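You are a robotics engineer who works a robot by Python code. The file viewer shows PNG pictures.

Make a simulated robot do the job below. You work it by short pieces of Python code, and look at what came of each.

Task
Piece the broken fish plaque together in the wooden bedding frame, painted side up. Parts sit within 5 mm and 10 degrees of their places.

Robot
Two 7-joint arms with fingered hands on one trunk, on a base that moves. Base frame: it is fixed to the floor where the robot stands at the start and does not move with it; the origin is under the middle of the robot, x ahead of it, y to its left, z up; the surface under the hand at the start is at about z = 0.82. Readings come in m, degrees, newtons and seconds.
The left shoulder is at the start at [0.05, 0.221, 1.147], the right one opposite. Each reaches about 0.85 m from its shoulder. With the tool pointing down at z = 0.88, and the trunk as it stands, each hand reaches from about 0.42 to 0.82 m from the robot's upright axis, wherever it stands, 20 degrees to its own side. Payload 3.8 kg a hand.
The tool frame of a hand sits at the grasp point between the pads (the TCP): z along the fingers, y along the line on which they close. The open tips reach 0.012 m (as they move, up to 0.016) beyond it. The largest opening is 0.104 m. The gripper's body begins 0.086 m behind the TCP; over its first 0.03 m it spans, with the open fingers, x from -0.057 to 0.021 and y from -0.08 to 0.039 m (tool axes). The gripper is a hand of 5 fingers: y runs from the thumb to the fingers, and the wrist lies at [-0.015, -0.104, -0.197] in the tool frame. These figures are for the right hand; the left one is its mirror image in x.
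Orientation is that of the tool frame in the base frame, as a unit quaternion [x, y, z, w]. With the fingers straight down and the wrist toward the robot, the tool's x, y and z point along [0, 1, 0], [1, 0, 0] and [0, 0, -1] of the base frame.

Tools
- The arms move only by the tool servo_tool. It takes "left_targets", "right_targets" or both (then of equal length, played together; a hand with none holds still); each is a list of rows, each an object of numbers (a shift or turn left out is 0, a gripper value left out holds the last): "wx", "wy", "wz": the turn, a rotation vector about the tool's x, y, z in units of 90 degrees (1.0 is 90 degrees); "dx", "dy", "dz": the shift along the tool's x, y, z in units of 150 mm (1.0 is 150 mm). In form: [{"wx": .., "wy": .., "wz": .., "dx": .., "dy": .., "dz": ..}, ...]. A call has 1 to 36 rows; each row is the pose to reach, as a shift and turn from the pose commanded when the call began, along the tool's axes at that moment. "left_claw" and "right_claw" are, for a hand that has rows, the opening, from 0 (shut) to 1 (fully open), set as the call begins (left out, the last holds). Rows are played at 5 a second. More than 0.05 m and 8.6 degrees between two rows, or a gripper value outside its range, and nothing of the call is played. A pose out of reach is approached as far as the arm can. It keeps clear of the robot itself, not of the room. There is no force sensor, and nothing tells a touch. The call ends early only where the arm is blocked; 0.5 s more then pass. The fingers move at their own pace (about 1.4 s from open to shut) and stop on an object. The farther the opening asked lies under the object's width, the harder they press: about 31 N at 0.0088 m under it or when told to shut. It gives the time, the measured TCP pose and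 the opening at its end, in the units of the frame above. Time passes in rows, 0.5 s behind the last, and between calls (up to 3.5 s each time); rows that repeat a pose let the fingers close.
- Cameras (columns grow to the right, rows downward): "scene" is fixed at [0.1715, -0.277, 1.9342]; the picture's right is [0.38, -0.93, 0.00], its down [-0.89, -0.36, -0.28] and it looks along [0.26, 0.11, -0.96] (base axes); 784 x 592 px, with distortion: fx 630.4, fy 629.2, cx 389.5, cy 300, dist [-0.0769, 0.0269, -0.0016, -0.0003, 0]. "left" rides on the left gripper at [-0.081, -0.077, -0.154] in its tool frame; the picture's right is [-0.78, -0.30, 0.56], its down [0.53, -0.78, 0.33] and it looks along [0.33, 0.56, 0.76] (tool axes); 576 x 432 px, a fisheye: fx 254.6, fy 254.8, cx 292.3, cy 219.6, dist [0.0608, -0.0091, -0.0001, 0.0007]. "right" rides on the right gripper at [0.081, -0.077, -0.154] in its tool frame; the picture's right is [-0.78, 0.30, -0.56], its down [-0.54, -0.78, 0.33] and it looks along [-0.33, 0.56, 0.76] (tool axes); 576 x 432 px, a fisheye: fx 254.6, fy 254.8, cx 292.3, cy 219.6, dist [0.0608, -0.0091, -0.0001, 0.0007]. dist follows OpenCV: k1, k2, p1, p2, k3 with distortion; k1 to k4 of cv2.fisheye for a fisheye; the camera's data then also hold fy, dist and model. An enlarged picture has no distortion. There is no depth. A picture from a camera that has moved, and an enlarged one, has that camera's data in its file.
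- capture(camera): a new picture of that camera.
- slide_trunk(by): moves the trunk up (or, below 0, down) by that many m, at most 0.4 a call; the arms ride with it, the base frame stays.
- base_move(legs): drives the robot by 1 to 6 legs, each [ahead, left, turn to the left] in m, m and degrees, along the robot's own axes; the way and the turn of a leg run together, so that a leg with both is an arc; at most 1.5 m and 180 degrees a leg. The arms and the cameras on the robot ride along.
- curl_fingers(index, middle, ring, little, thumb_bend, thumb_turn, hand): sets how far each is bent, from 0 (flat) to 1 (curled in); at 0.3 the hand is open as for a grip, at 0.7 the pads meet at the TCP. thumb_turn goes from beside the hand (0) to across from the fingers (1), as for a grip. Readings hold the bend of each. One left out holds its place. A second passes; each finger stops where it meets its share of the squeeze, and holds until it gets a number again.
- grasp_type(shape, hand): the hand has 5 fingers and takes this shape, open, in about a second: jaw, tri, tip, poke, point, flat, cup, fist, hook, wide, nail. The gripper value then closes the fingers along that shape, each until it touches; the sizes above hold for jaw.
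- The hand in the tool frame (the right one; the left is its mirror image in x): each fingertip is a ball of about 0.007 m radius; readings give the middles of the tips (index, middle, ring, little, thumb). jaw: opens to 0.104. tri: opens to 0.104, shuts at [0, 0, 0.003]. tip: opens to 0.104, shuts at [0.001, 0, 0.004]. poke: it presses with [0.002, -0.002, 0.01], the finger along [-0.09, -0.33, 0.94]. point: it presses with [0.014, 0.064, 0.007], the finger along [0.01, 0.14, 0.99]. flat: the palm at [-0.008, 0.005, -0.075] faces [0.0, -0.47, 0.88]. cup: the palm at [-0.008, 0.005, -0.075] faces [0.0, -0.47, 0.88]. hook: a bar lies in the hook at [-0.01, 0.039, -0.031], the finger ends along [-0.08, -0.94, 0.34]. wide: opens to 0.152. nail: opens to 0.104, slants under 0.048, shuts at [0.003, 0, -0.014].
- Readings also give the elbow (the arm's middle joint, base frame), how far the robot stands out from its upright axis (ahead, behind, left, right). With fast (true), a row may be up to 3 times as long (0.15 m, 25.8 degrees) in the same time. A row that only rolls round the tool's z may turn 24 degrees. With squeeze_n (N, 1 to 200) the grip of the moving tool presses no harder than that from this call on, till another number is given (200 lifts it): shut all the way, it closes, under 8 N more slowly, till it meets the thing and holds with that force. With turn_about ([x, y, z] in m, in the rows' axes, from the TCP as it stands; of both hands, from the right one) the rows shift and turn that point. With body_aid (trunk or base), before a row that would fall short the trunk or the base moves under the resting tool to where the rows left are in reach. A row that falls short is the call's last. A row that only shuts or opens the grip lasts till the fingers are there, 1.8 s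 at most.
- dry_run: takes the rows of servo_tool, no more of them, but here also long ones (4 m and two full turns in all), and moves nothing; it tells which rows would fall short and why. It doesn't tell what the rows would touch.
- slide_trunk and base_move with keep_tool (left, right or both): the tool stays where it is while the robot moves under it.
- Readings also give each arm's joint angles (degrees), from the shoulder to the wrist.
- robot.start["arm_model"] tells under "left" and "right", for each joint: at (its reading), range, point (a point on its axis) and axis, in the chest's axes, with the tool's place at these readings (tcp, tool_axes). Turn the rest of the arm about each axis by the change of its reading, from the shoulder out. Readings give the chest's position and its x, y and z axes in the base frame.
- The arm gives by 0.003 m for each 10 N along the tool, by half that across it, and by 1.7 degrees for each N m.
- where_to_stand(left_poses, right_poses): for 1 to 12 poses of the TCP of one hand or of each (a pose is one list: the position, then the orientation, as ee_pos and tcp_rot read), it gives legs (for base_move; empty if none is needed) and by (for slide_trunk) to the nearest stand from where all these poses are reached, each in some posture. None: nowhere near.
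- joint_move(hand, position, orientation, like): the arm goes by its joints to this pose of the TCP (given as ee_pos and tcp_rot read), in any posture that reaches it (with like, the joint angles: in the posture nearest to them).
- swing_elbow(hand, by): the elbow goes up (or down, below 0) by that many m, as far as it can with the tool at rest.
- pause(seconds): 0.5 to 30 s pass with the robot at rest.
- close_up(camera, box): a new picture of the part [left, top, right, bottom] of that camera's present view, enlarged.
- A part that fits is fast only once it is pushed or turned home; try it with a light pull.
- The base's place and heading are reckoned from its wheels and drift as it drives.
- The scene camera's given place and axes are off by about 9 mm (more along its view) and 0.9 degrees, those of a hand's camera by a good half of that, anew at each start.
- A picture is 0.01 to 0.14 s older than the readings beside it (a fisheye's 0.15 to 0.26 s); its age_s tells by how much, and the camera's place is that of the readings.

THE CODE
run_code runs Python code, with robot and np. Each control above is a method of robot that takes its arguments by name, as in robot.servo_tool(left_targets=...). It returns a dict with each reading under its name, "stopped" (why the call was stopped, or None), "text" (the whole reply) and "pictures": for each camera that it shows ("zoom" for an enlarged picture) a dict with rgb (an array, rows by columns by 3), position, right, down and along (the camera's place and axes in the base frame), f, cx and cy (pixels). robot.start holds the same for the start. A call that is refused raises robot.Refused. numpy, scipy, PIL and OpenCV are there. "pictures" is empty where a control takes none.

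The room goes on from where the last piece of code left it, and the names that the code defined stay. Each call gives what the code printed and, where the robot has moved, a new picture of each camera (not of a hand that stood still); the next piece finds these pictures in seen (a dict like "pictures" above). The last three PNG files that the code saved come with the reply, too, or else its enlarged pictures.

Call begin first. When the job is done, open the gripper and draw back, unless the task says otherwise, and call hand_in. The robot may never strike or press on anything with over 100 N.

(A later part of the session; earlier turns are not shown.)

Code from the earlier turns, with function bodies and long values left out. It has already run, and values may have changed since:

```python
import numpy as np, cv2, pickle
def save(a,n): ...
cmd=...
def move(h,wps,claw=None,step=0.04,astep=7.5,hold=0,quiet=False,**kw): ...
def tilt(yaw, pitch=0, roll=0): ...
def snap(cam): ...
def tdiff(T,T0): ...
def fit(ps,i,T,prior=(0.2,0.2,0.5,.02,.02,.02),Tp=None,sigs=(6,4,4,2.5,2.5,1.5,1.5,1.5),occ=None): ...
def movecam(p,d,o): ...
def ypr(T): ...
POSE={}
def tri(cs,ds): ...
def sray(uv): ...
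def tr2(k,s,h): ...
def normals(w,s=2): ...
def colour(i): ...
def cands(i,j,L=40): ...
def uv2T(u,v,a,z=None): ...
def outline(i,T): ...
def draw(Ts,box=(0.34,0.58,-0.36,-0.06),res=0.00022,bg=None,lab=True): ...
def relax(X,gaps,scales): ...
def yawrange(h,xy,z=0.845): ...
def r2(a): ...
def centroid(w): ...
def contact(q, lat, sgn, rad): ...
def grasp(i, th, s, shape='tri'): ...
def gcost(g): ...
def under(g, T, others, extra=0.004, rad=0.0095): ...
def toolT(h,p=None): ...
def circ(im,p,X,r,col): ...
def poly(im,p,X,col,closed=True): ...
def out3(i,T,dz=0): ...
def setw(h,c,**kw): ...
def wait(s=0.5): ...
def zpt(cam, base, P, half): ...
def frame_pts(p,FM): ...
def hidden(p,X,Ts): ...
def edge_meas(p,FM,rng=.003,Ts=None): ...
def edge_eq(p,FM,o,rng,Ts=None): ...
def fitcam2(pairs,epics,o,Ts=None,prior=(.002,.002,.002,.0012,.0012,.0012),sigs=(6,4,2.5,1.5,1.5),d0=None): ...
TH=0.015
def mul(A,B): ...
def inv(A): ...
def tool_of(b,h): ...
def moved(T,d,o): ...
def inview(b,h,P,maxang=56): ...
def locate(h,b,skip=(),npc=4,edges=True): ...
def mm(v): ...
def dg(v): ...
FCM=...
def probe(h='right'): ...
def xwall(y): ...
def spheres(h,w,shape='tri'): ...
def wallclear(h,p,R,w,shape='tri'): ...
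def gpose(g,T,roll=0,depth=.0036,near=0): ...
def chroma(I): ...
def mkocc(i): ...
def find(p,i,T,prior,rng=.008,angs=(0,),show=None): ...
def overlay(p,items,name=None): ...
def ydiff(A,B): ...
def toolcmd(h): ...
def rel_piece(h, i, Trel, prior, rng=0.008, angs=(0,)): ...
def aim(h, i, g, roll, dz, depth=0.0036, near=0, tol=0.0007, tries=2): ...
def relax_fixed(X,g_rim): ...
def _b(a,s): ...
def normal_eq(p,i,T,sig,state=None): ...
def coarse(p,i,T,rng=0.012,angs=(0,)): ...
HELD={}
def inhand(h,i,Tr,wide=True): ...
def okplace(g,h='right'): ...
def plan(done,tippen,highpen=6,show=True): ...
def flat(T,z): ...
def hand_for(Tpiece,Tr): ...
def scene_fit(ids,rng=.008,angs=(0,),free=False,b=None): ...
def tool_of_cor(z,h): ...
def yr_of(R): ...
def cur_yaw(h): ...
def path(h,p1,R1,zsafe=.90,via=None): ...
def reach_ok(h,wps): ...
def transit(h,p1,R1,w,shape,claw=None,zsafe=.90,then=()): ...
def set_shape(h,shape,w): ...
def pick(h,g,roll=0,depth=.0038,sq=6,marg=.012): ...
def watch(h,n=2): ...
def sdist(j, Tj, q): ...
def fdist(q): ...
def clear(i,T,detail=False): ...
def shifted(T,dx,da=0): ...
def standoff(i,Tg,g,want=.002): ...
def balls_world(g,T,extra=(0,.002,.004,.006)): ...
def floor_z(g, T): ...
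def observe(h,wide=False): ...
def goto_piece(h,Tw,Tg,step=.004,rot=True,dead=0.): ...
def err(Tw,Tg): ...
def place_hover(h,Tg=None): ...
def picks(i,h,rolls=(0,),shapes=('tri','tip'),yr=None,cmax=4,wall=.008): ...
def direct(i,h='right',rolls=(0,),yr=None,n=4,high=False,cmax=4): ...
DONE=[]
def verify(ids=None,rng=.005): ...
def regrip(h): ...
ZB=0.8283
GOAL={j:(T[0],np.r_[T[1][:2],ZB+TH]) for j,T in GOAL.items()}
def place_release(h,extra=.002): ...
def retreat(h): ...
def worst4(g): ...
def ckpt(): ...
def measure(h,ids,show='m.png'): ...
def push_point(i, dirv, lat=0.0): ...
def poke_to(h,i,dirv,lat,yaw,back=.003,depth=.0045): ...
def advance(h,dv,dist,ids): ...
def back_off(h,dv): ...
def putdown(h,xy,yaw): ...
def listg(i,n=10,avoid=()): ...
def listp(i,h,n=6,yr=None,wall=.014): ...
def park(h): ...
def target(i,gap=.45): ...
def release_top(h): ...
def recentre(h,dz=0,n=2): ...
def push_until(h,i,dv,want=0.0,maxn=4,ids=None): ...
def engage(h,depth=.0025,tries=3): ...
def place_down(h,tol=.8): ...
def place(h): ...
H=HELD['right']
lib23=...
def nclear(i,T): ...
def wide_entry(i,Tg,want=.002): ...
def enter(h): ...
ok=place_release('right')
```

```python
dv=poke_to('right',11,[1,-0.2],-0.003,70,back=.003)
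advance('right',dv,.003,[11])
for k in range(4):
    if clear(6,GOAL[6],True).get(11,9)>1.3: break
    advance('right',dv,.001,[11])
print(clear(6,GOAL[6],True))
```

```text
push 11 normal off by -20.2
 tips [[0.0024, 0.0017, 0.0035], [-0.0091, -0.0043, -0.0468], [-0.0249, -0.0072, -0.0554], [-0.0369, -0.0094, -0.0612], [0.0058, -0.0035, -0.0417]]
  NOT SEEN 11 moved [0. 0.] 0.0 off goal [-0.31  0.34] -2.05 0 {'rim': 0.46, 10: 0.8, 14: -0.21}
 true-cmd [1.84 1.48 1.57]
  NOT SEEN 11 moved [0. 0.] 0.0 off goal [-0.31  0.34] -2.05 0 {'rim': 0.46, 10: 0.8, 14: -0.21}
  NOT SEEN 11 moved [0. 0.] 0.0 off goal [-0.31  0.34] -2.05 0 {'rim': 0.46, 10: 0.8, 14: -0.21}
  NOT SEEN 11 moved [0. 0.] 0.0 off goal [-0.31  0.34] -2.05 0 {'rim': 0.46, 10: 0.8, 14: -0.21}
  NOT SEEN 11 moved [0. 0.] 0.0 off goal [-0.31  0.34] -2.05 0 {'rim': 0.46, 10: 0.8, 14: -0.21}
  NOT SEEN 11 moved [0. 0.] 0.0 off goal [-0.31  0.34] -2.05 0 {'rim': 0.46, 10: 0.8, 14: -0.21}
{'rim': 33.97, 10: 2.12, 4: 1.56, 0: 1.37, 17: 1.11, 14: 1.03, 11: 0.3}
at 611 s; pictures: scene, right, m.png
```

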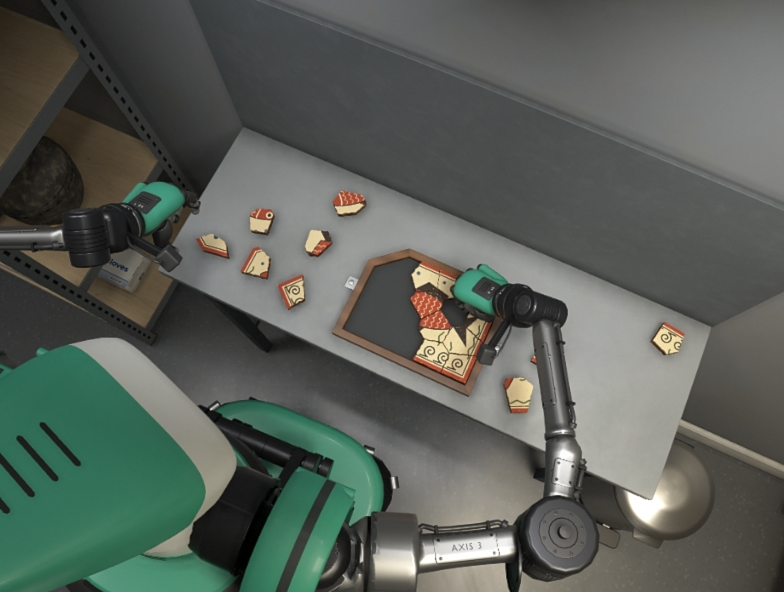

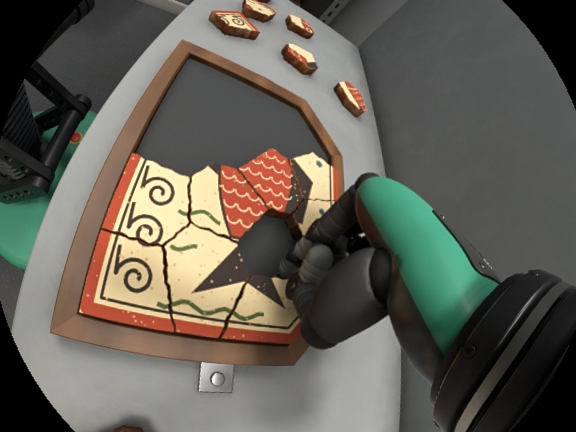

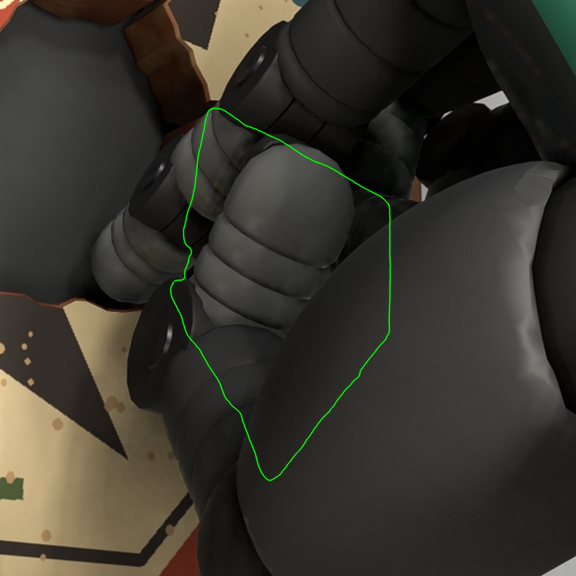

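```python
move('right',(cmd['right'][0]-np.r_[dv,0]*.004,cmd['right'][1]),quiet=True,step=.003)
back_off('right',dv); park('right'); _=verify()
print(clear(11,POSE[11],True)); print(clear(6,GOAL[6],True)); ckpt()
save(zpt('scene',snap('scene'),[0.49,-0.26,.84],.08)['rgb'],'a.png')
```

```text
scene 16 moved [-0.  0.] -0.0 off goal [ 0.15 -0.49] -0.1 0.999 0.98
  scene 10 moved [-0.  0.] 0.0 off goal [0.59 0.87] 0.03 0.999 0.99
  scene 4 moved [ 0. -0.] -0.0 off goal [-0.2   0.12] -0.26 0.998 0.97
  scene 0 moved [-0.  0.] -0.0 off goal [0.3  0.08] -0.39 0.998 0.93
  scene 3 moved [0. 0.] -0.0 off goal [ 0.03 -0.57] 0.29 0.999 0.96
  scene 1 moved [-0.  0.] -0.0 off goal [ 0.11 -0.23] -0.27 0.999 0.94
  scene 17 moved [0. 0.] 0.0 off goal [ 0.1  -0.16] 0.8 0.998 0.98
  scene 14 moved [ 0. -0.] -0.0 off goal [0.14 0.03] -0.31 0.999 0.97
  scene 11 moved [ 1.   -0.66] 2.1 off goal [ 0.7  -0.32] 0.06 0.999 0.98
{'rim': -0.71, 10: 1.62, 14: 1.09}
{'rim': 33.97, 10: 2.12, 4: 1.56, 0: 1.37, 17: 1.11, 14: 1.03, 11: 1.89}
at 617 s; pictures: scene, right, a.png
```

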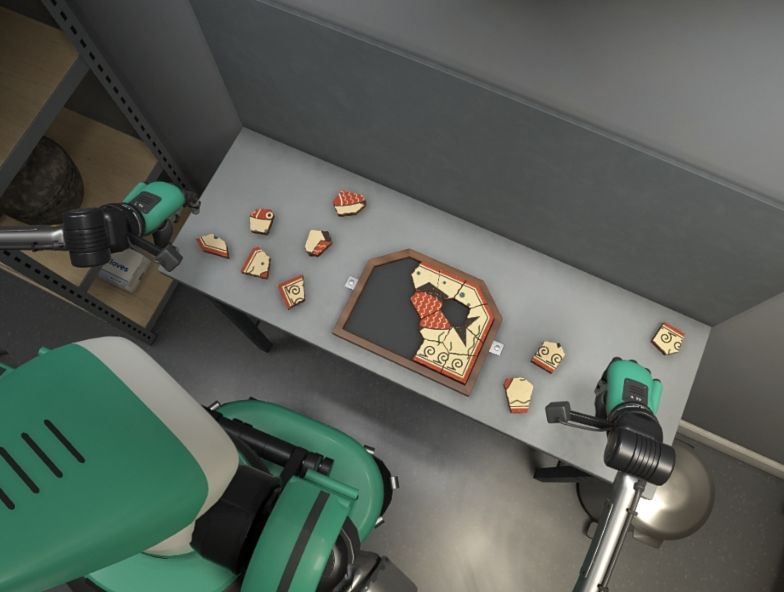

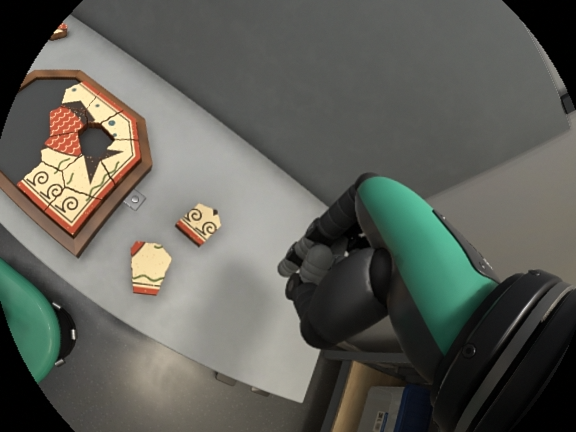

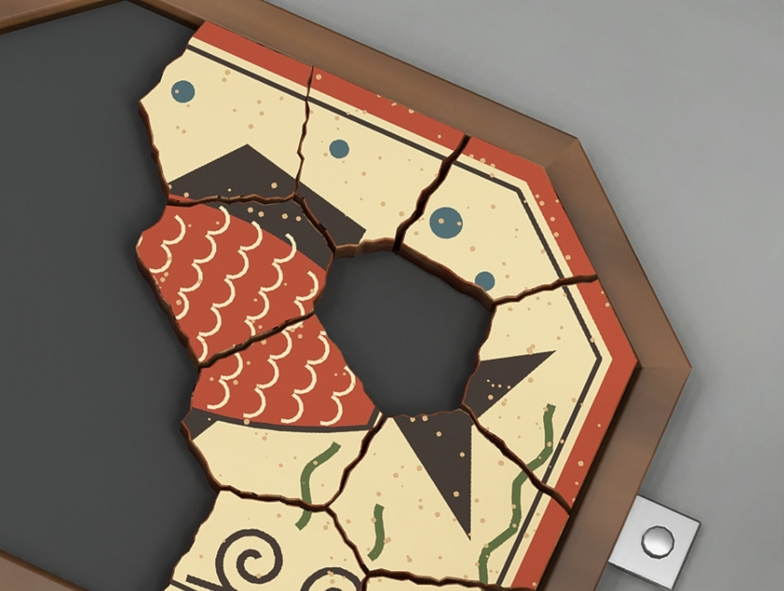

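```python
lib24=r'''
SECOND=[None]
def observe(h,wide=False):
    H=HELD[h]; i=H['i']; wait(.5)
    Tr,inf,z,T,b=inhand(h,i,H['Tr'],wide)
    if inf['cc']<.85 or inf['frac']<.3: save(overlay(z,[(i,T,(0,255,0))]),'bad.png'); raise RuntimeError('held shard not seen well')
    d,o,li=locate(h,b,skip=(i,),npc=3)
    Tw=moved(T,d,o); Tt=moved(tool_of(b,h),d,o); z=movecam(z,d,o)
    print('  locate',li['pcs'],li['ne'],li['mad'],'sd',np.round(li['sd'][3:],2),'true-cmd',mm(Tt[1]-cmd[h][0]))
    if li['sd'][3:].max()>.6: raise RuntimeError('camera not located well')
    c2=SECOND[0]
    if c2:
        b2=snap(c2); z2=zpt(c2,b2,Tw[1],.045)
        if c2!='scene':
            near=sorted([j for j in DONE if inview(b2,c2,POSE[j][1]) and np.linalg.norm(POSE[j][1]-Tw[1])>.05],key=lambda j:np.linalg.norm(POSE[j][1]-b2['position']))[:4]
            o2=tool_of(b2,c2)[1]; d2,l2=fitcam2([(zpt(c2,b2,POSE[j][1],.045),j,POSE[j]) for j in near],[zpt(c2,b2,P,.06) for P in FCM[:3] if inview(b2,c2,P)],o2,Ts=POSE); z2=movecam(z2,d2,o2)
        T2,infs,sd=fit([z,z2],i,Tw,(.03,.03,.03,.002,.002,.002),occ=mkocc(i),sigs=(4,2.5,2.5,1.5,1.5))
        good=infs[1]['cc']>.9 and infs[1]['frac']>.2 and infs[0]['cc']>.9
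        print('  stereo',mm(T2[1]-Tw[1]),dg(tdiff(T2,Tw)[:3]),infs[1],'used' if good else 'not used'); H['z2']=z2
        if good: Tw=T2; Tr=mul(inv(Tt),Tw)
    H.update(Tr=Tr,Tw=Tw,Tt=Tt,z=z,b=b,d=d,o=o)
    return Tw
def show2(h):
    H=HELD[h]; save(np.hstack([overlay(H[k],[(H['i'],H['Tw'],(0,255,0))]) for k in ('z','z2') if k in H and H[k]['rgb'].shape[0]==576]),'a.png')
'''
open('lib24.py','w').write(lib24); exec(lib24)
pick('right',grasp(6,132,0.004,'tip'),sq=5,depth=.0031)
regrip('right'); place_hover('right')
transit('left',np.array([0.47,-0.02,0.94]),tilt(-70,15,0),.07,'tip',zsafe=.94)
SECOND[0]='left'; Tw=observe('right'); print(clear(6,Tw,True)); show2('right')
```

```text
pick 6 tip yaw 132 roll 0 wall 20.97
 aim dz 0.02 err [1.19 5.03 0.92] yaw err -0.05 {'rms': 3.0, 'frac': 0.84, 'cc': 0.994}
 aim dz 0.02 err [ 0.53 -0.68  0.61] yaw err -0.01 {'rms': 3.0, 'frac': 0.85, 'cc': 0.996}
 aim dz 0 err [-0.22  0.11  0.57] yaw err 0.01 {'rms': 3.0, 'frac': 0.75, 'cc': 0.995}
 in hand: moved [ 0.3  -1.79  0.57] turned [0.57 1.84 0.16] tilt 1.93 {'rms': 3.0, 'frac': 0.71, 'cc': 0.995} sd [0.03 0.18 0.26] w 0.0473
 grip now th 132.2 s 3.62 [0, -3] w 51.63 open to 55.23
target [0. 0. 0.] 0.0 {'rim': 33.97, 10: 2.12, 4: 1.56, 0: 1.37, 17: 1.11, 14: 1.03, 11: 1.89} standoff [0.43 0.25] {'rim': 33.83, 10: 1.64, 4: 1.33, 0: 1.87, 17: 1.26, 14: 1.31, 11: 1.51} fingers over 10 843.3
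 in hand: moved [-0.14 -0.12  0.24] turned [0.08 1.61 0.14] tilt 1.61 {'rms': 3.0, 'frac': 0.74, 'cc': 0.995} sd [0.16 0.07 0.25] w 0.0474
  locate [(17, 0.993), (4, 0.996), (10, 0.752)] 620 0.03 sd [0.03 0.02 0.04] true-cmd [-0.48 -0.28  0.33]
 hover err (array([-0.5 , -0.46,  0.08]), np.float64(0.08), np.float64(1.65)) {'rim': 33.86, 10: 2.32, 4: 1.76, 0: 1.26, 17: 1.15, 14: 0.83, 11: 1.93}
 in hand: moved [-0.01  0.    0.02] turned [0.02 0.04 0.01] tilt 0.12 {'rms': 3.0, 'frac': 0.74, 'cc': 0.994} sd [0.16 0.07 0.23] w 0.0474
  locate [(17, 0.991), (4, 0.996), (10, 0.756)] 705 0.05 sd [0.03 0.02 0.04] true-cmd [-0.29 -0.06  0.18]
 hover err (array([ 0.16,  0.21, -0.17]), np.float64(-0.38), np.float64(0.25)) {'rim': 33.89, 10: 1.4, 4: 1.2, 0: 2.08, 17: 1.14, 14: 1.5, 11: 1.45}
 in hand: moved [-0.3   0.15  0.19] turned [-0.26  0.1  -0.62] tilt 0.14 {'rms': 3.0, 'frac': 0.73, 'cc': 0.994} sd [0.15 0.07 0.23] w 0.0469
  locate [(17, 0.994), (4, 0.997), (10, 0.762)] 699 0.05 sd [0.02 0.02 0.04] true-cmd [-0.02 -0.34 -0.02]
  stereo [ 0.15 -0.1  -0.35] [ 0.02  0.06 -0.01] {'rms': 3.0, 'frac': 0.8, 'cc': 0.994} used
{'rim': 32.95, 10: 1.33, 4: 1.69, 0: 2.45, 17: 2.18, 14: 0.77, 11: 0.56}
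at 642 s; pictures: scene, right, left, pick.png, a.png
```

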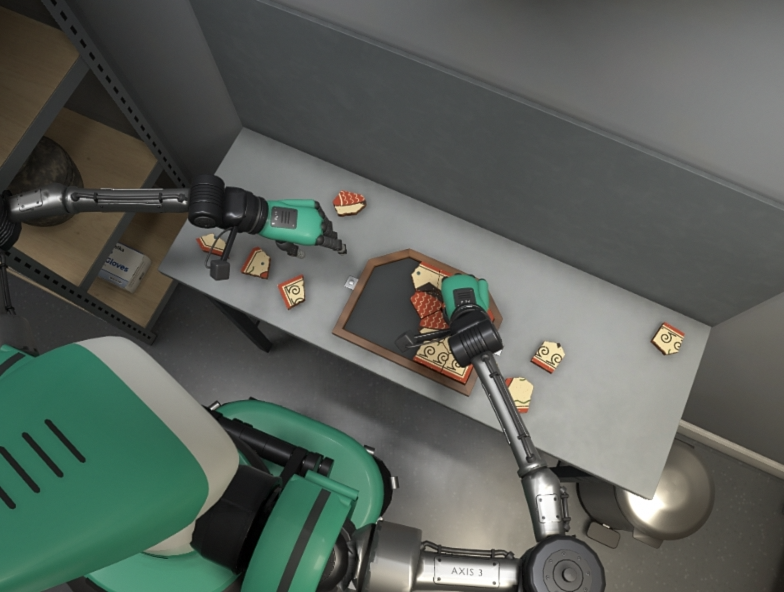

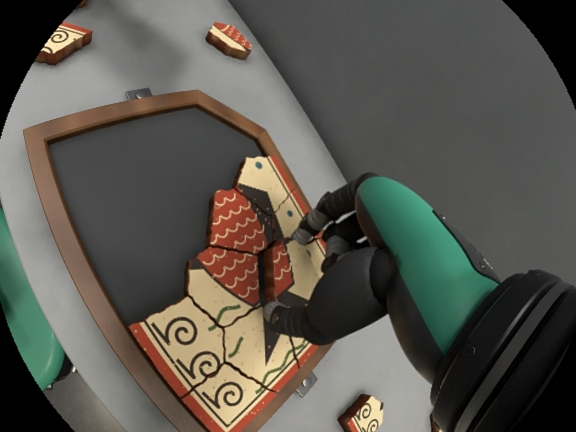

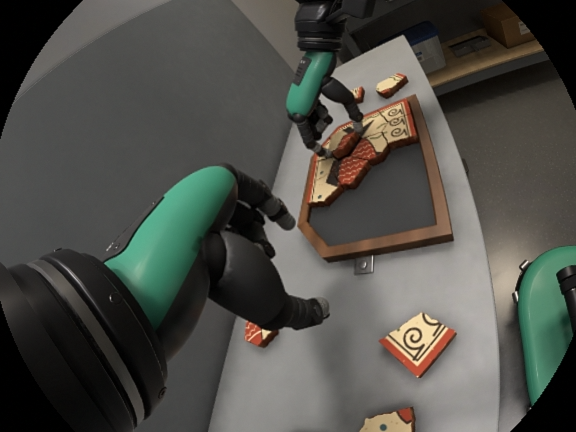

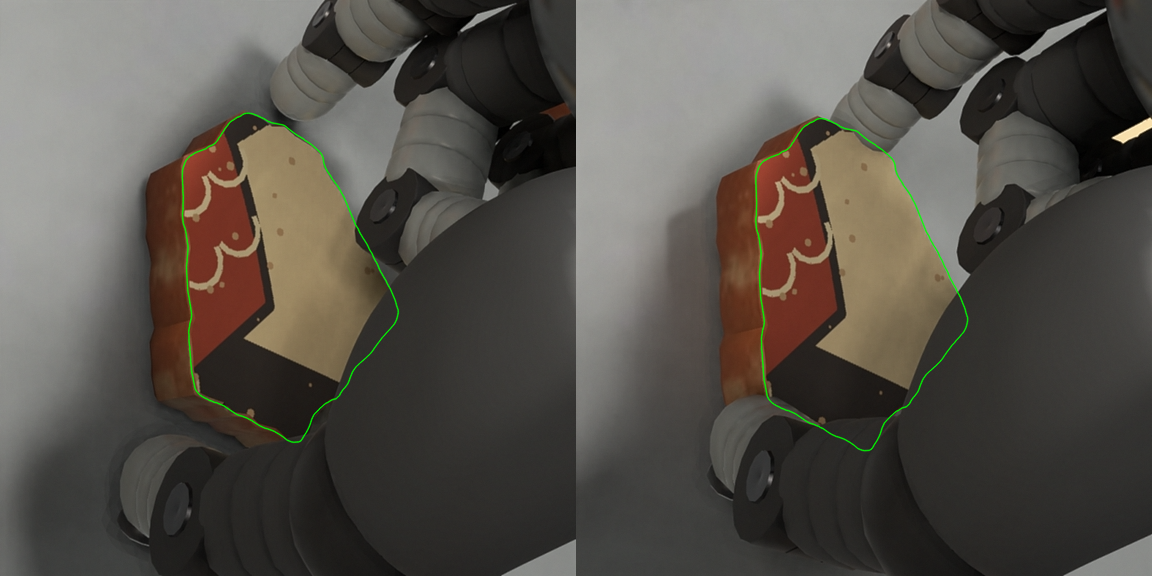

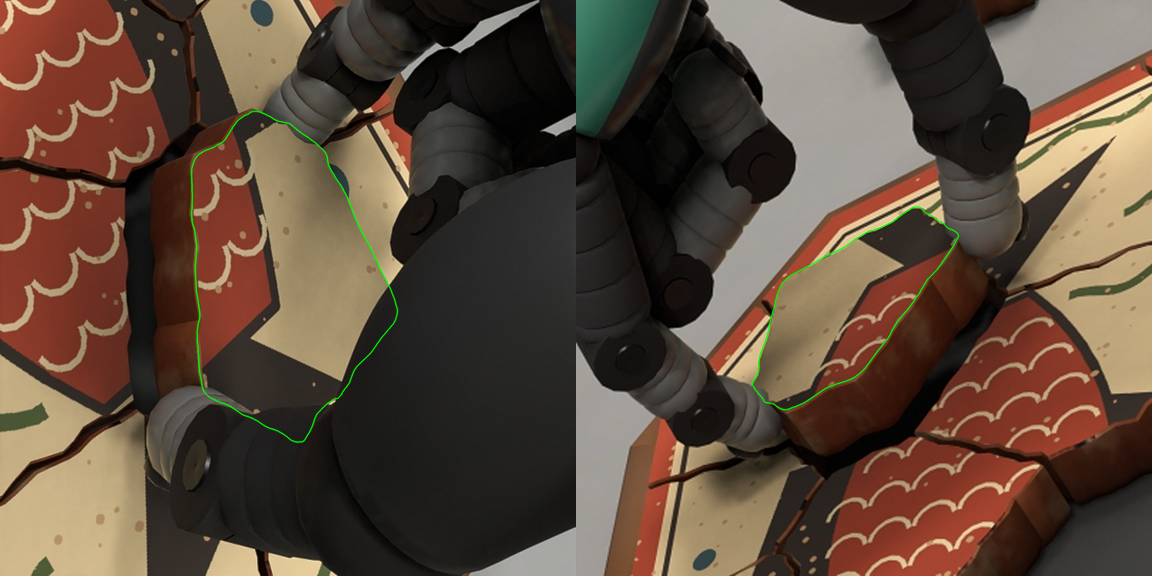

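```python
H=HELD['right']; print(mm(release_top('right')))
ok=engage('right',.0035); print(ok); show2('right')
```

```text
854.88
 in hand: moved [ 0.29 -0.2  -0.27] turned [0.01 0.29 0.76] tilt 0.09 {'rms': 3.0, 'frac': 0.73, 'cc': 0.994} sd [0.16 0.07 0.24] w 0.047
  locate [(17, 0.994), (4, 0.997), (10, 0.678)] 705 0.05 sd [0.02 0.02 0.03] true-cmd [ 1.31 -0.02  0.6 ]
  stereo [ 0.06 -0.08 -0.31] [ 0.08 -0.01 -0.21] {'rms': 3.0, 'frac': 0.8, 'cc': 0.993} used
 engage err (array([1.09, 0.41, 0.57]), np.float64(-0.75), np.float64(0.24)) {'rim': 33.39, 10: 0.58, 4: 0.9, 0: 3.05, 17: 1.51, 14: 1.58, 11: 0.54} bottom below neighbours by 2.74 2.96
True
at 644 s; pictures: scene, right, a.png
```

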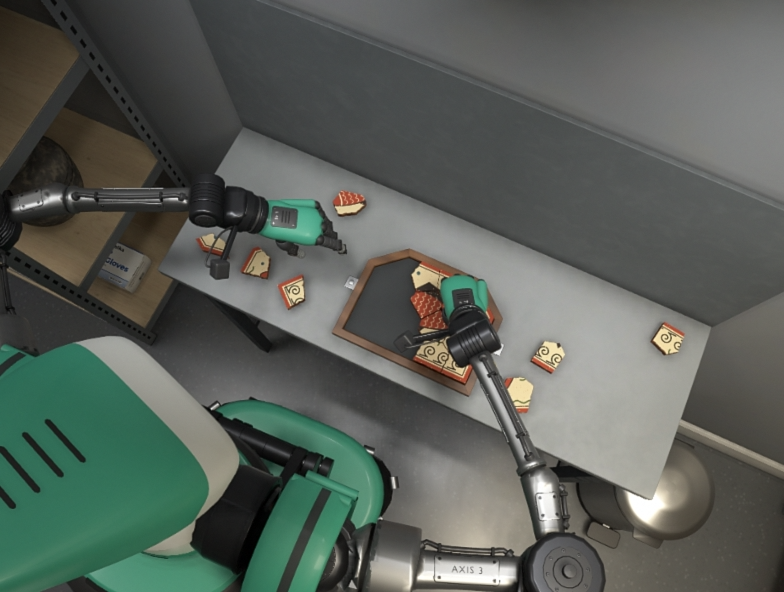

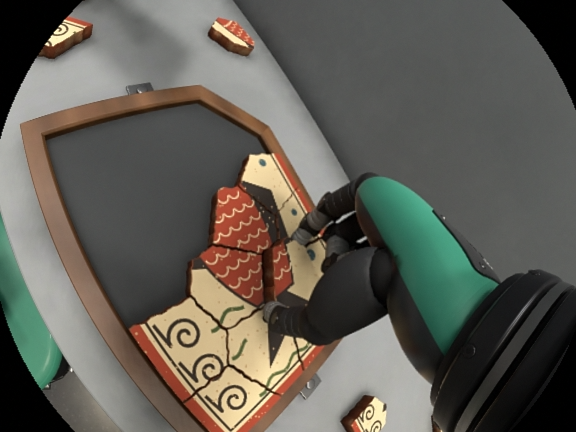

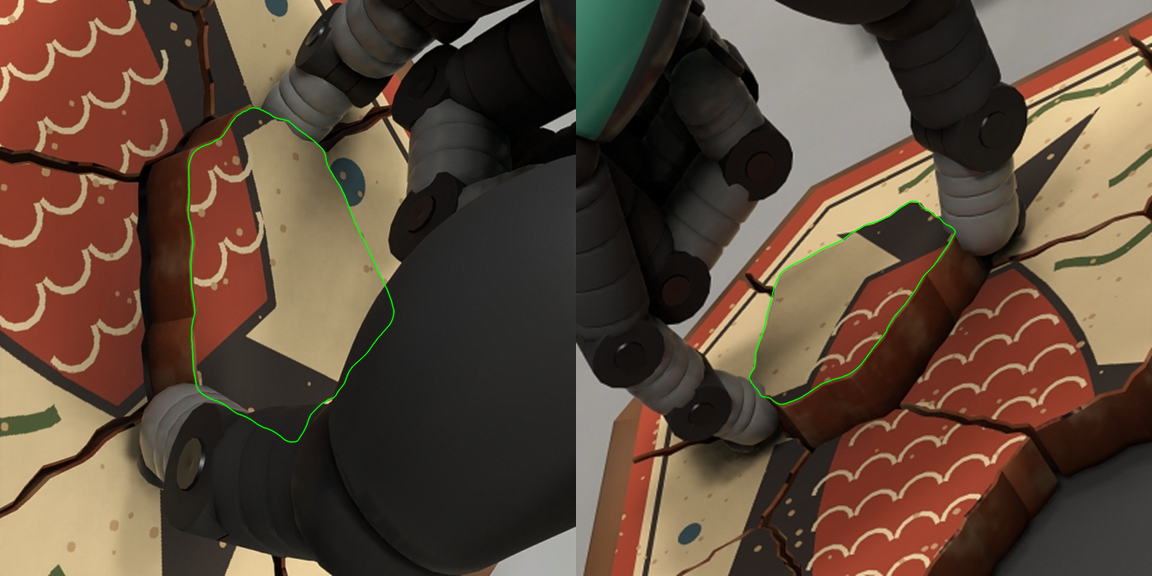

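```python
Tf=(H['Tg'][0],np.r_[H['Tg'][1][:2],release_top('right')-.0006])
goto_piece('right',H['Tw'],Tf,step=.002); Tw=observe('right'); print(err(Tw,Tf),clear(6,Tw,True))
if clear(6,Tw)>0 and ypr(Tw)[1]<1.5:
    ok=place_release('right'); print(ok); ckpt()
```

```text
in hand: moved [-0.05  0.01 -0.18] turned [-0.47 -0.17  0.02] tilt 0.59 {'rms': 3.0, 'frac': 0.73, 'cc': 0.993} sd [0.16 0.07 0.23] w 0.0471
  locate [(17, 0.993), (4, 0.997), (0, 0.93)] 709 0.04 sd [0.02 0.02 0.03] true-cmd [2.25 0.2  1.26]
  stereo [ 0.12 -0.04 -0.19] [0.16 0.03 0.08] {'rms': 3.0, 'frac': 0.79, 'cc': 0.996} used
(array([1.08, 0.13, 0.64]), np.float64(0.14), np.float64(0.55)) {'rim': 33.28, 10: 1.34, 4: 1.45, 0: 2.44, 17: 1.83, 14: 1.1, 11: 0.84}
 grip now th 132.6 s 4.08 [-2, -1] w 51.66 open to 55.08
 opened to 0.0592 of 0.0517
 released: off target (array([1.69, 0.49, 0.08]), np.float64(-0.16), np.float64(0.1)) {'rms': 3.0, 'frac': 0.86, 'cc': 0.997} {'rim': 33.12, 10: 0.6, 4: 1.07, 0: 3.14, 17: 1.85, 14: 1.27, 11: 0.37}
True
at 650 s; pictures: scene, right, put.png
```

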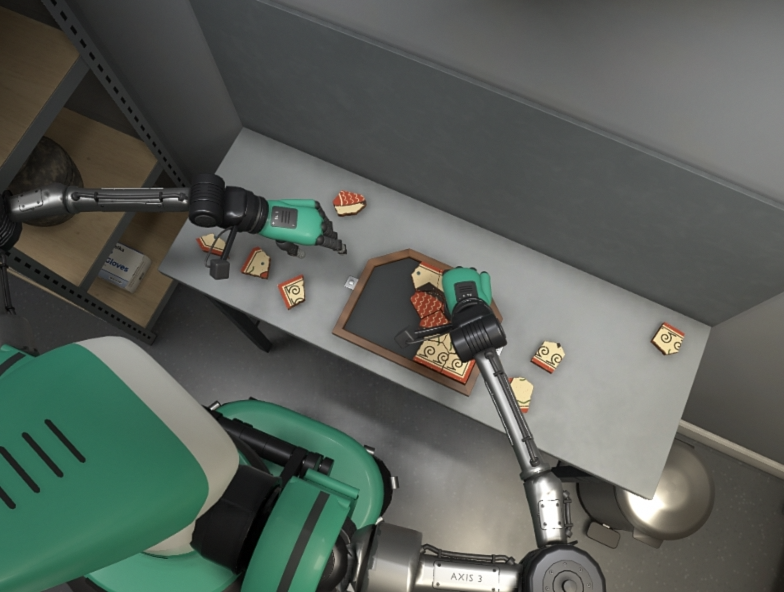

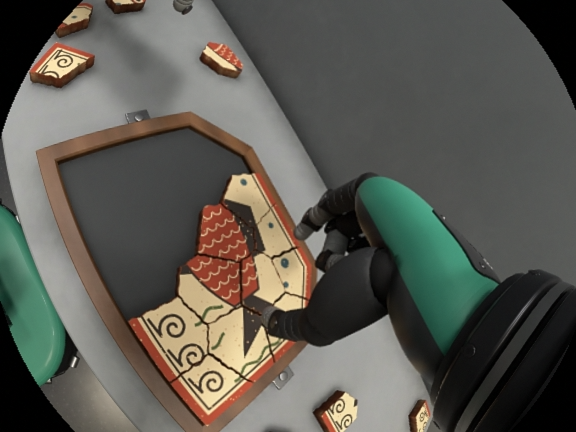

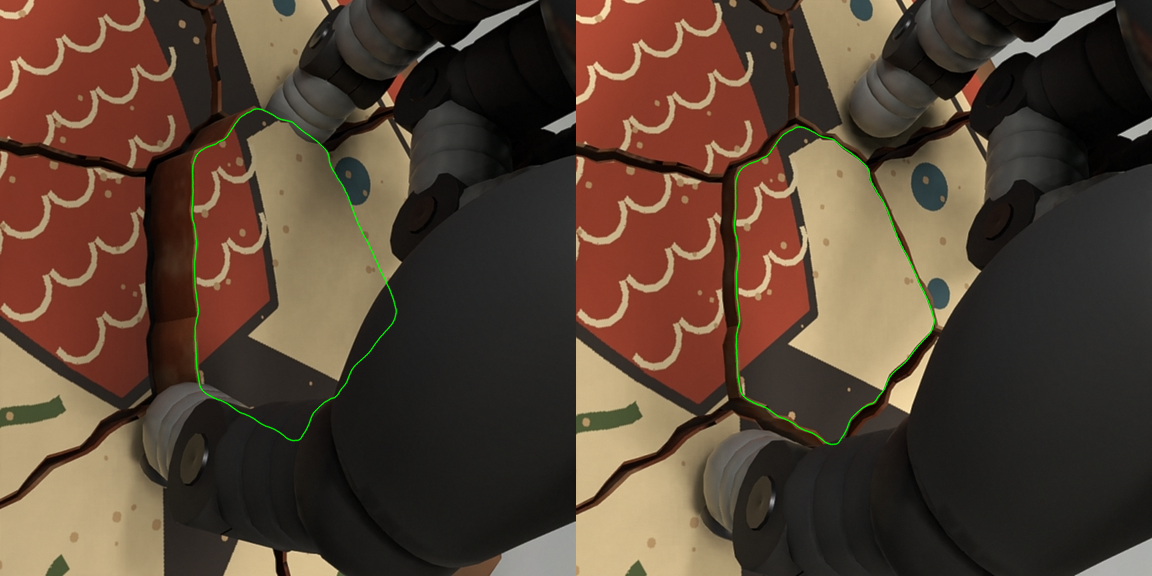

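```python
SECOND[0]=None; park('right'); park('left'); _=verify(); ckpt()
P2=plan(DONE,0.3); P3=plan(DONE,0.3,highpen=2.5)
for j in (13,12,9,2,15,5,7,8): print(j,'goal yaw',round(ypr(GOAL[j])[0])); listg(j,5,DONE)
```

```text
scene 16 moved [-0. -0.] -0.0 off goal [ 0.15 -0.49] -0.1 0.999 0.98
  scene 10 moved [0.12 0.09] 0.11 off goal [0.71 0.96] 0.14 0.999 0.99
  scene 4 moved [0.   0.01] 0.01 off goal [-0.2   0.13] -0.25 0.998 0.97
  scene 0 moved [0.13 0.14] -0.05 off goal [0.43 0.22] -0.45 0.998 0.93
  scene 3 moved [ 0. -0.] 0.0 off goal [ 0.03 -0.57] 0.29 0.999 0.96
  scene 1 moved [0. 0.] 0.0 off goal [ 0.11 -0.23] -0.27 0.999 0.94
  scene 17 moved [-0.05  0.03] -0.04 off goal [ 0.06 -0.13] 0.77 0.998 0.98
  scene 14 moved [-0.  0.] -0.0 off goal [0.13 0.03] -0.31 0.999 0.98
  scene 11 moved [0.01 0.03] -0.0 off goal [ 0.7  -0.29] 0.06 0.999 0.98
  scene 6 moved [0.06 0.03] 0.12 off goal [1.75 0.52] -0.04 0.998 0.95
17.415867 [15, 9, 12, 2, 13, 8, 7, 5]
  15 tri yaw -88 pickyaw 28 c 0.9 w 62 over [] hit [2, 5]
  9 tri yaw -92 pickyaw -132 c 0.2 w 48 over [] hit [12]
  12 tip yaw -12 pickyaw 160 c 0.6 w 49 over [] hit [2]
  2 tip yaw 30 pickyaw 76 c 1.1 w 52 over [] hit [5, 13]
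  13 tri yaw 82 pickyaw 75 c 0.2 w 43 over [1, 12] hit [1, 12]
  8 tri yaw 95 pickyaw 96 c 0.8 w 44 over [] hit [5]
  7 tri yaw 32 pickyaw -180 c 0.5 w 33 over [] hit [5]
  5 tri yaw 22 pickyaw -168 c 0.4 w 48 over [2, 7] hit [2, 7]
10.415867 [15, 9, 12, 2, 13, 8, 7, 5]
  15 tri yaw -88 pickyaw 28 c 0.9 w 62 over [] hit [2, 5]
  9 tri yaw -92 pickyaw -132 c 0.2 w 48 over [] hit [12]
  12 tip yaw -12 pickyaw 160 c 0.6 w 49 over [] hit [2]
  2 tip yaw 30 pickyaw 76 c 1.1 w 52 over [] hit [5, 13]
  13 tri yaw 82 pickyaw 75 c 0.2 w 43 over [1, 12] hit [1, 12]
  8 tri yaw 95 pickyaw 96 c 0.8 w 44 over [] hit [5]
  7 tri yaw 32 pickyaw -180 c 0.5 w 33 over [] hit [5]
  5 tri yaw 22 pickyaw -168 c 0.4 w 48 over [2, 7] hit [2, 7]
13 goal yaw 6
   tip th 4 s 1 c 1.3 [11, 14] w4 13 w 51 place yaw 10 hit [2]
   tip th 184 s 0 c 1.4 [-12, -9] w4 14 w 51 place yaw -170 hit [2]
   tri th 180 s -2 c 1.8 [-11, -9, -14] w4 16 w 50 place yaw -174 hit [2]
   tri th 8 s 3 c 2.5 [10, 3, 16] w4 19 w 50 place yaw 14 hit [2, 12]
   tri th 164 s -9 c 8.6 [7, 2, -25] w4 43 w 51 place yaw 170 hit [2, 12]
12 goal yaw -172
   tip th 160 s 0 c 0.6 [1, -8] w4 10 w 49 place yaw -12 hit [2]
   tri th 260 s 3 c 0.6 [-5, -6, 7] w4 9 w 46 place yaw 88 hit [9, 13, 15]
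   tip th 340 s 1 c 0.7 [10, 3] w4 8 w 49 place yaw 168 hit [2]
   tip th 260 s -3 c 0.8 [-1, 4] w4 14 w 47 place yaw 88 hit [9, 13]
   tip th 80 s 3 c 0.8 [-4, 1] w4 15 w 47 place yaw -92 hit [9, 13]
9 goal yaw 40
   tri th 228 s -1 c 0.2 [0, 5, 2] w4 4 w 48 place yaw -92 hit [12]
   tip th 224 s -3 c 0.5 [1, -1] w4 11 w 48 place yaw -96 hit [12]
   tip th 44 s 2 c 0.6 [1, -4] w4 13 w 48 place yaw 84 hit [12]
   tri th 44 s 2 c 0.6 [2, 4, -4] w4 13 w 48 place yaw 84 hit [12]
   tip th 128 s 1 c 0.6 [7, 5] w4 10 w 43 place yaw 168 hit [15]
2 goal yaw -47
   tip th 76 s -1 c 1.1 [3, 9] w4 18 w 52 place yaw 30 hit [5, 13]
   tip th 256 s 3 c 1.1 [-9, -12] w4 13 w 52 place yaw -150 hit [5, 13]
   tri th 72 s 4 c 1.4 [4, 4, 2] w4 18 w 51 place yaw 26 hit [5, 12, 13, 15]
   tri th 256 s 3 c 1.4 [-5, -4, -12] w4 13 w 52 place yaw -150 hit [5, 12, 13]
   tip th 60 s 2 c 3.2 [14, 9] w4 27 w 53 place yaw 14 hit [5, 12, 13]
15 goal yaw -116
   tri th 20 s 1 c 0.7 [6, -6, -4] w4 3 w 62 place yaw -96 hit [2, 12]
   tip th 28 s 0 c 1.1 [-9, 6] w4 8 w 62 place yaw -88 hit [2]
   tip th 208 s 1 c 1.1 [-6, -5] w4 10 w 62 place yaw 92 hit [2]
   tri th 208 s -1 c 1.1 [2, -6, 11] w4 11 w 62 place yaw 92 hit [2, 9]
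   tip th 12 s -1 c 1.5 [-2, -12] w4 11 w 63 place yaw -104 hit [2, 12]
5 goal yaw -170
   tip th 196 s 1 c 0.3 [-3, -5] w4 7 w 48 place yaw 26 hit [2, 7]
   tip th 16 s 0 c 0.3 [6, 3] w4 9 w 48 place yaw -154 hit [2, 7]
   tri th 192 s 0 c 0.4 [-2, -3, -3] w4 9 w 48 place yaw 22 hit [2, 7]
   tri th 16 s -3 c 1.2 [14, 3, 6] w4 8 w 47 place yaw -154 hit [2, 7, 15]
   tri th 208 s 0 c 1.5 [5, -7, -4] w4 11 w 48 place yaw 38 hit [2, 7, 8]
7 goal yaw -147
   tip th 0 s -2 c 0.3 [-2, -5] w4 7 w 33 place yaw -148 hit [5]
   tip th 180 s 2 c 0.4 [6, 2] w4 10 w 33 place yaw 32 hit [5]
   tri th 180 s 2 c 0.5 [4, 3, 2] w4 10 w 33 place yaw 32 hit [5]
   tri th 352 s -2 c 1.5 [-14, -3, -14] w4 15 w 33 place yaw -156 hit [5]
   tip th 308 s -1 c 2.6 [9, -17] w4 24 w 47 place yaw 160 hit [5, 8]
8 goal yaw -1
   tip th 276 s 1 c 0.8 [7, 10] w4 9 w 44 place yaw -85 hit [5]
   tri th 96 s -2 c 0.8 [-10, -7, -10] w4 6 w 44 place yaw 95 hit [5]
   tip th 96 s -1 c 0.9 [-8, -6] w4 11 w 44 place yaw 95 hit [5]
   tip th 16 s 3 c 1.3 [3, 1] w4 20 w 56 place yaw 15 hit [7, 15]
   tri th 280 s -3 c 1.4 [8, 12, 12] w4 15 w 46 place yaw -81 hit [5]
at 655 s; pictures: scene, right, left, 2456_zoom.png, 2457_zoom.png, 2458_zoom.png
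```

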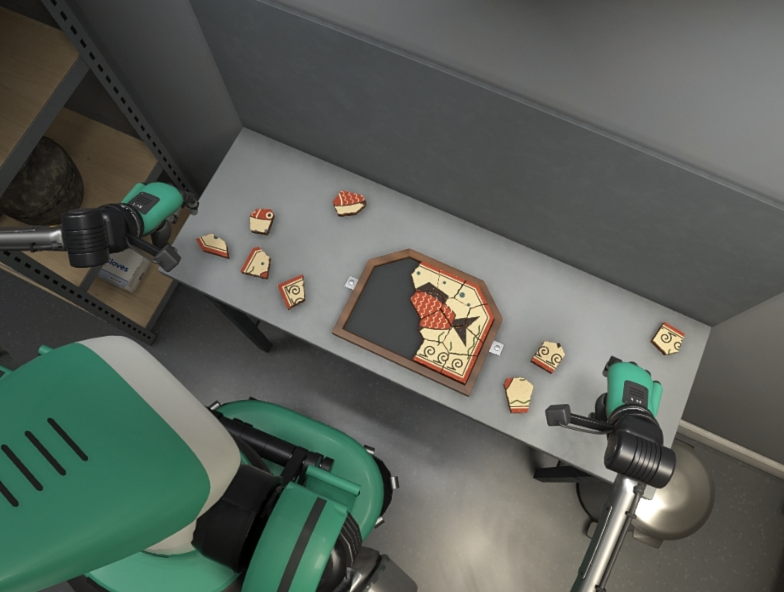

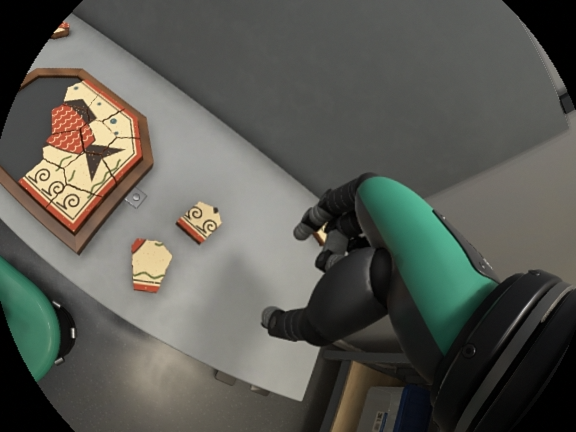

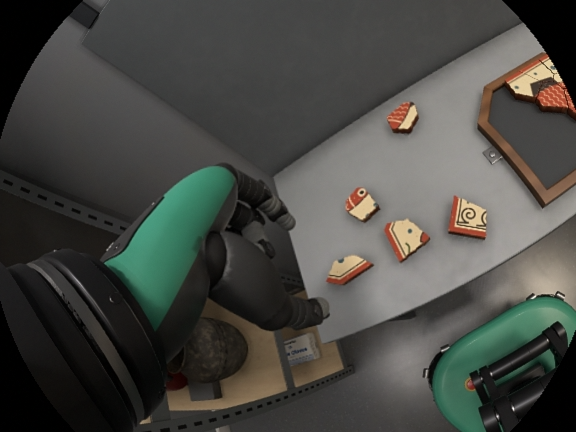

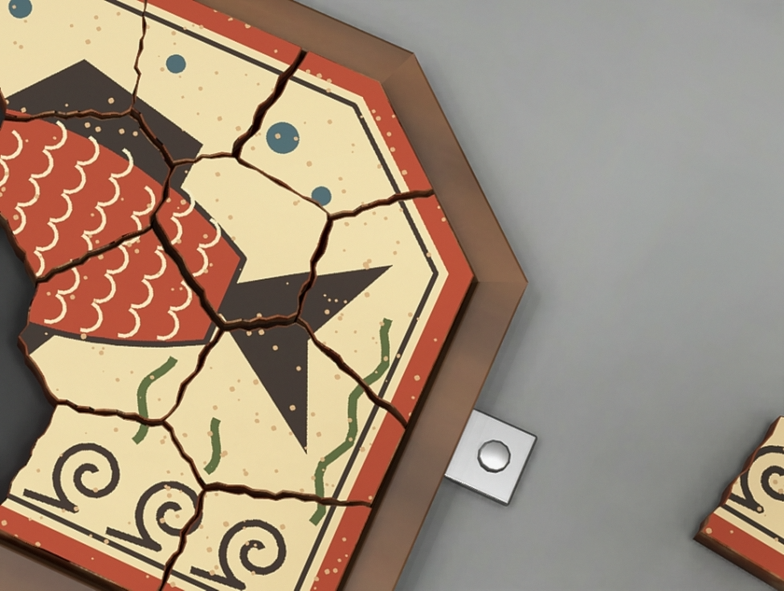

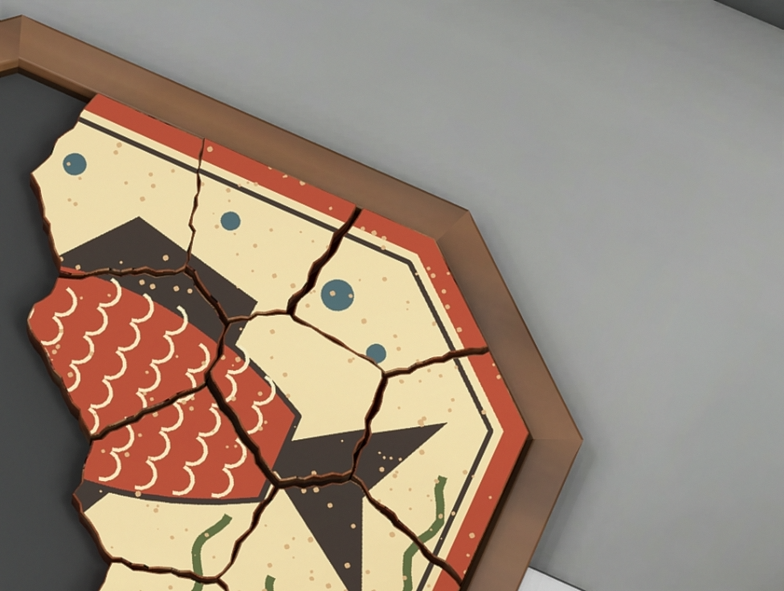

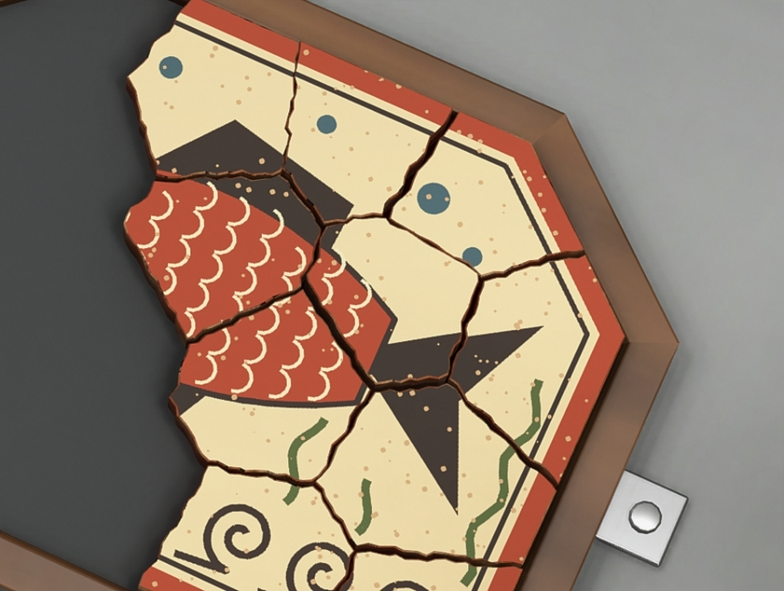

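```python
lib25=r'''
def place(h,release=True):
    regrip(h); place_hover(h); H=HELD[h]
    if nclear(H['i'],H['To'])<.0017 and not enter(h): raise RuntimeError('not engaged')
    Tw=place_down(h); show2(h)
    if not release: return
    if clear(H['i'],Tw)<-.0006 or ypr(Tw)[1]>2: raise RuntimeError('look before releasing')
    ok=place_release(h); ckpt(); return ok
'''
open('lib25.py','w').write(lib25); exec(lib25)
pick('right',grasp(13,4,0.001,'tip'),sq=5,depth=.0034)
print(place('right'))
```

```text
pick 13 tip yaw 3 roll 0 wall 128.06
 aim dz 0.02 err [ 0.18 -2.31  0.05] yaw err 0.12 {'rms': 4.2, 'frac': 0.86, 'cc': 0.998}
 aim dz 0.02 err [-0.53 -0.6  -0.23] yaw err 0.11 {'rms': 4.4, 'frac': 0.85, 'cc': 0.998}
 aim dz 0 err [-0.31 -0.71  0.02] yaw err 0.08 {'rms': 4.7, 'frac': 0.83, 'cc': 0.996}
 aim dz 0 err [-0.18 -0.83 -0.36] yaw err 0.08 {'rms': 4.7, 'frac': 0.83, 'cc': 0.996}
 aim dz 0 err [ 0.57  0.57 -0.73] yaw err 0.12 {'rms': 5.0, 'frac': 0.82, 'cc': 0.993}
 in hand: moved [-0.78 -2.14 -0.44] turned [-0.59  0.64 -0.41] tilt 0.87 {'rms': 4.5, 'frac': 0.76, 'cc': 0.997} sd [0.13 0.13 0.27] w 0.045
 grip now th 3.6 s 1.73 [12, 14] w 50.43 open to 54.54
target [0. 0. 0.] 0.0 {'rim': 0.59, 1: 1.04, 17: 1.65} standoff [3.  5.2] {'rim': 3.29, 1: 6.52, 17: 2.12} fingers over rim 835.4
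 in hand: moved [-0.28  0.15  0.08] turned [0.15 0.71 1.06] tilt 0.71 {'rms': 4.5, 'frac': 0.76, 'cc': 0.997} sd [0.14 0.12 0.27] w 0.0449
  locate [(9, 0.996), (2, 0.687)] 549 0.04 sd [0.06 0.04 0.04] true-cmd [ 1.28 -0.11 -0.37]
 hover err (array([ 1.48, -0.36, -0.44]), np.float64(-0.96), np.float64(1.16)) {'rim': 4.58, 1: 6.36, 17: 0.71}
 in hand: moved [-0.51 -0.11 -0.24] turned [ 0.2  -0.27 -1.15] tilt 0.63 {'rms': 4.5, 'frac': 0.77, 'cc': 0.997} sd [0.14 0.12 0.25] w 0.0452
  locate [(15, 0.985), (9, 0.988), (2, 0.846)] 554 0.03 sd [0.03 0.04 0.02] true-cmd [ 1.69 -0.21 -0.88]
 hover err (array([ 0.38, -0.63, -0.27]), np.float64(1.08), np.float64(0.63)) {'rim': 3.36, 1: 5.57, 17: 1.45}
 in hand: moved [-0.01  0.08  0.13] turned [ 0.01  0.03 -0.04] tilt 0.1 {'rms': 4.5, 'frac': 0.77, 'cc': 0.997} sd [0.14 0.12 0.25] w 0.0452
  locate [(16, 0.962), (15, 0.987), (9, 0.995)] 543 0.04 sd [0.02 0.03 0.02] true-cmd [ 1.76  0.15 -0.68]
 hover err (array([0.16, 0.39, 0.08]), np.float64(0.1), np.float64(0.08)) {'rim': 3.41, 1: 6.89, 17: 2.25}
 release gap 5.64
 in hand: moved [-0.01  0.06  0.  ] turned [0.03 0.11 0.05] tilt 0.26 {'rms': 4.4, 'frac': 0.77, 'cc': 0.997} sd [0.14 0.12 0.26] w 0.0452
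  locate [(9, 0.995), (2, 0.672)] 527 0.04 sd [0.07 0.04 0.04] true-cmd [ 2.01  0.37 -0.51]
 down err (array([0.32, 0.21, 0.15]), np.float64(0.17), np.float64(0.61)) {'rim': 3.57, 1: 6.71, 17: 2.02}
 in hand: moved [ 0.17  0.13 -0.07] turned [ 0.11 -0.43  0.36] tilt 0.77 {'rms': 4.5, 'frac': 0.77, 'cc': 0.997} sd [0.14 0.12 0.25] w 0.0452
  locate [(16, 0.971), (9, 0.993), (2, 0.689)] 517 0.03 sd [0.07 0.04 0.04] true-cmd [ 0.82  0.38 -0.53]
 home err (array([-1.09,  0.2 ,  0.02]), np.float64(-0.23), np.float64(0.33)) {'rim': -0.5, 1: 0.99, 17: 2.61}
 in hand: moved [-0.05 -0.01  0.07] turned [0.01 0.61 0.09] tilt 0.15 {'rms': 4.4, 'frac': 0.77, 'cc': 0.997} sd [0.14 0.11 0.24] w 0.0452
  locate [(16, 0.962), (9, 0.996), (2, 0.552)] 521 0.05 sd [0.07 0.04 0.04] true-cmd [1.3  0.12 0.03]
 home err (array([ 0.47, -0.31,  0.49]), np.float64(-0.29), np.float64(0.41)) {'rim': 1.07, 1: 0.94, 17: 1.07}
 grip now th 4.0 s 2.37 [11, 14] w 50.15 open to 53.79
 opened to 0.0557 of 0.0501
 released: off target (array([ 0.37, -0.92,  0.23]), np.float64(0.04), np.float64(0.16)) {'rms': 4.2, 'frac': 0.82, 'cc': 0.997} {'rim': 1.01, 1: 0.21, 17: 0.83}
time: 682.4
left_ee_pos: [0.3971, 0.1835, 1.0203]
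left_tcp_rot: [0.706, 0.708, 0.001, 0.0]
left_gripper_width: 0.0645
left_shape: tip
left_bend: [0.46, 0.93, 0.95, 0.96, 0.44, 1.0]
left_fingertips: [[-0.0001, 0.0373, 0.0036], [0.0084, -0.0037, -0.0483], [0.0243, -0.0072, -0.0563], [0.0356, -0.0094, -0.0618], [0.0, -0.038, 0.0025]]
left_joint angles: [121.8, 73.9, -94.5, 143.3, 73.2, -82.7, 70.7]
left_elbow: [0.153, 0.4927, 1.1787]
right_ee_pos: [0.4008, -0.2058, 0.8921]
right_tcp_rot: [0.642, 0.766, -0.009, 0.006]
right_gripper_width: 0.0557
right_shape: tip
right_bend: [0.48, 0.93, 0.95, 0.96, 0.48, 1.0]
right_fingertips: [[0.0002, 0.0354, 0.0042], [-0.0099, -0.0039, -0.0471], [-0.0252, -0.007, -0.0546], [-0.0364, -0.008, -0.0622], [0.0002, -0.0362, 0.0033]]
right_joint angles: [96.4, 82.7, -98.6, 143.7, 48.8, -63.7, 60.4]
right_elbow: [0.1218, -0.5084, 1.1284]
right hand out of reach, approached as far as the arm can: row 2 (row 2: joint 4 at its end (1 is at the shoulder); short by 0.01 m and 0.0 degrees)
right joints allow a turn about the tool's z of: [0.0, -230.0]
trunk travel left (down, up): [-0.214, 0.242]
robot x, y, heading: [-0.0016, 0.002, -0.3]
stands out: [0.454, 0.32, 0.556, 0.572]
chest position: [0.0136, 0.0003, 1.1428]
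chest axes: [[0.9884, 0.0, -0.1517], [0.0, 1.0, -0.0001], [0.1517, 0.0001, 0.9884]]
True
at 682 s; pictures: scene, right, pick.png, a.png, put.png
```

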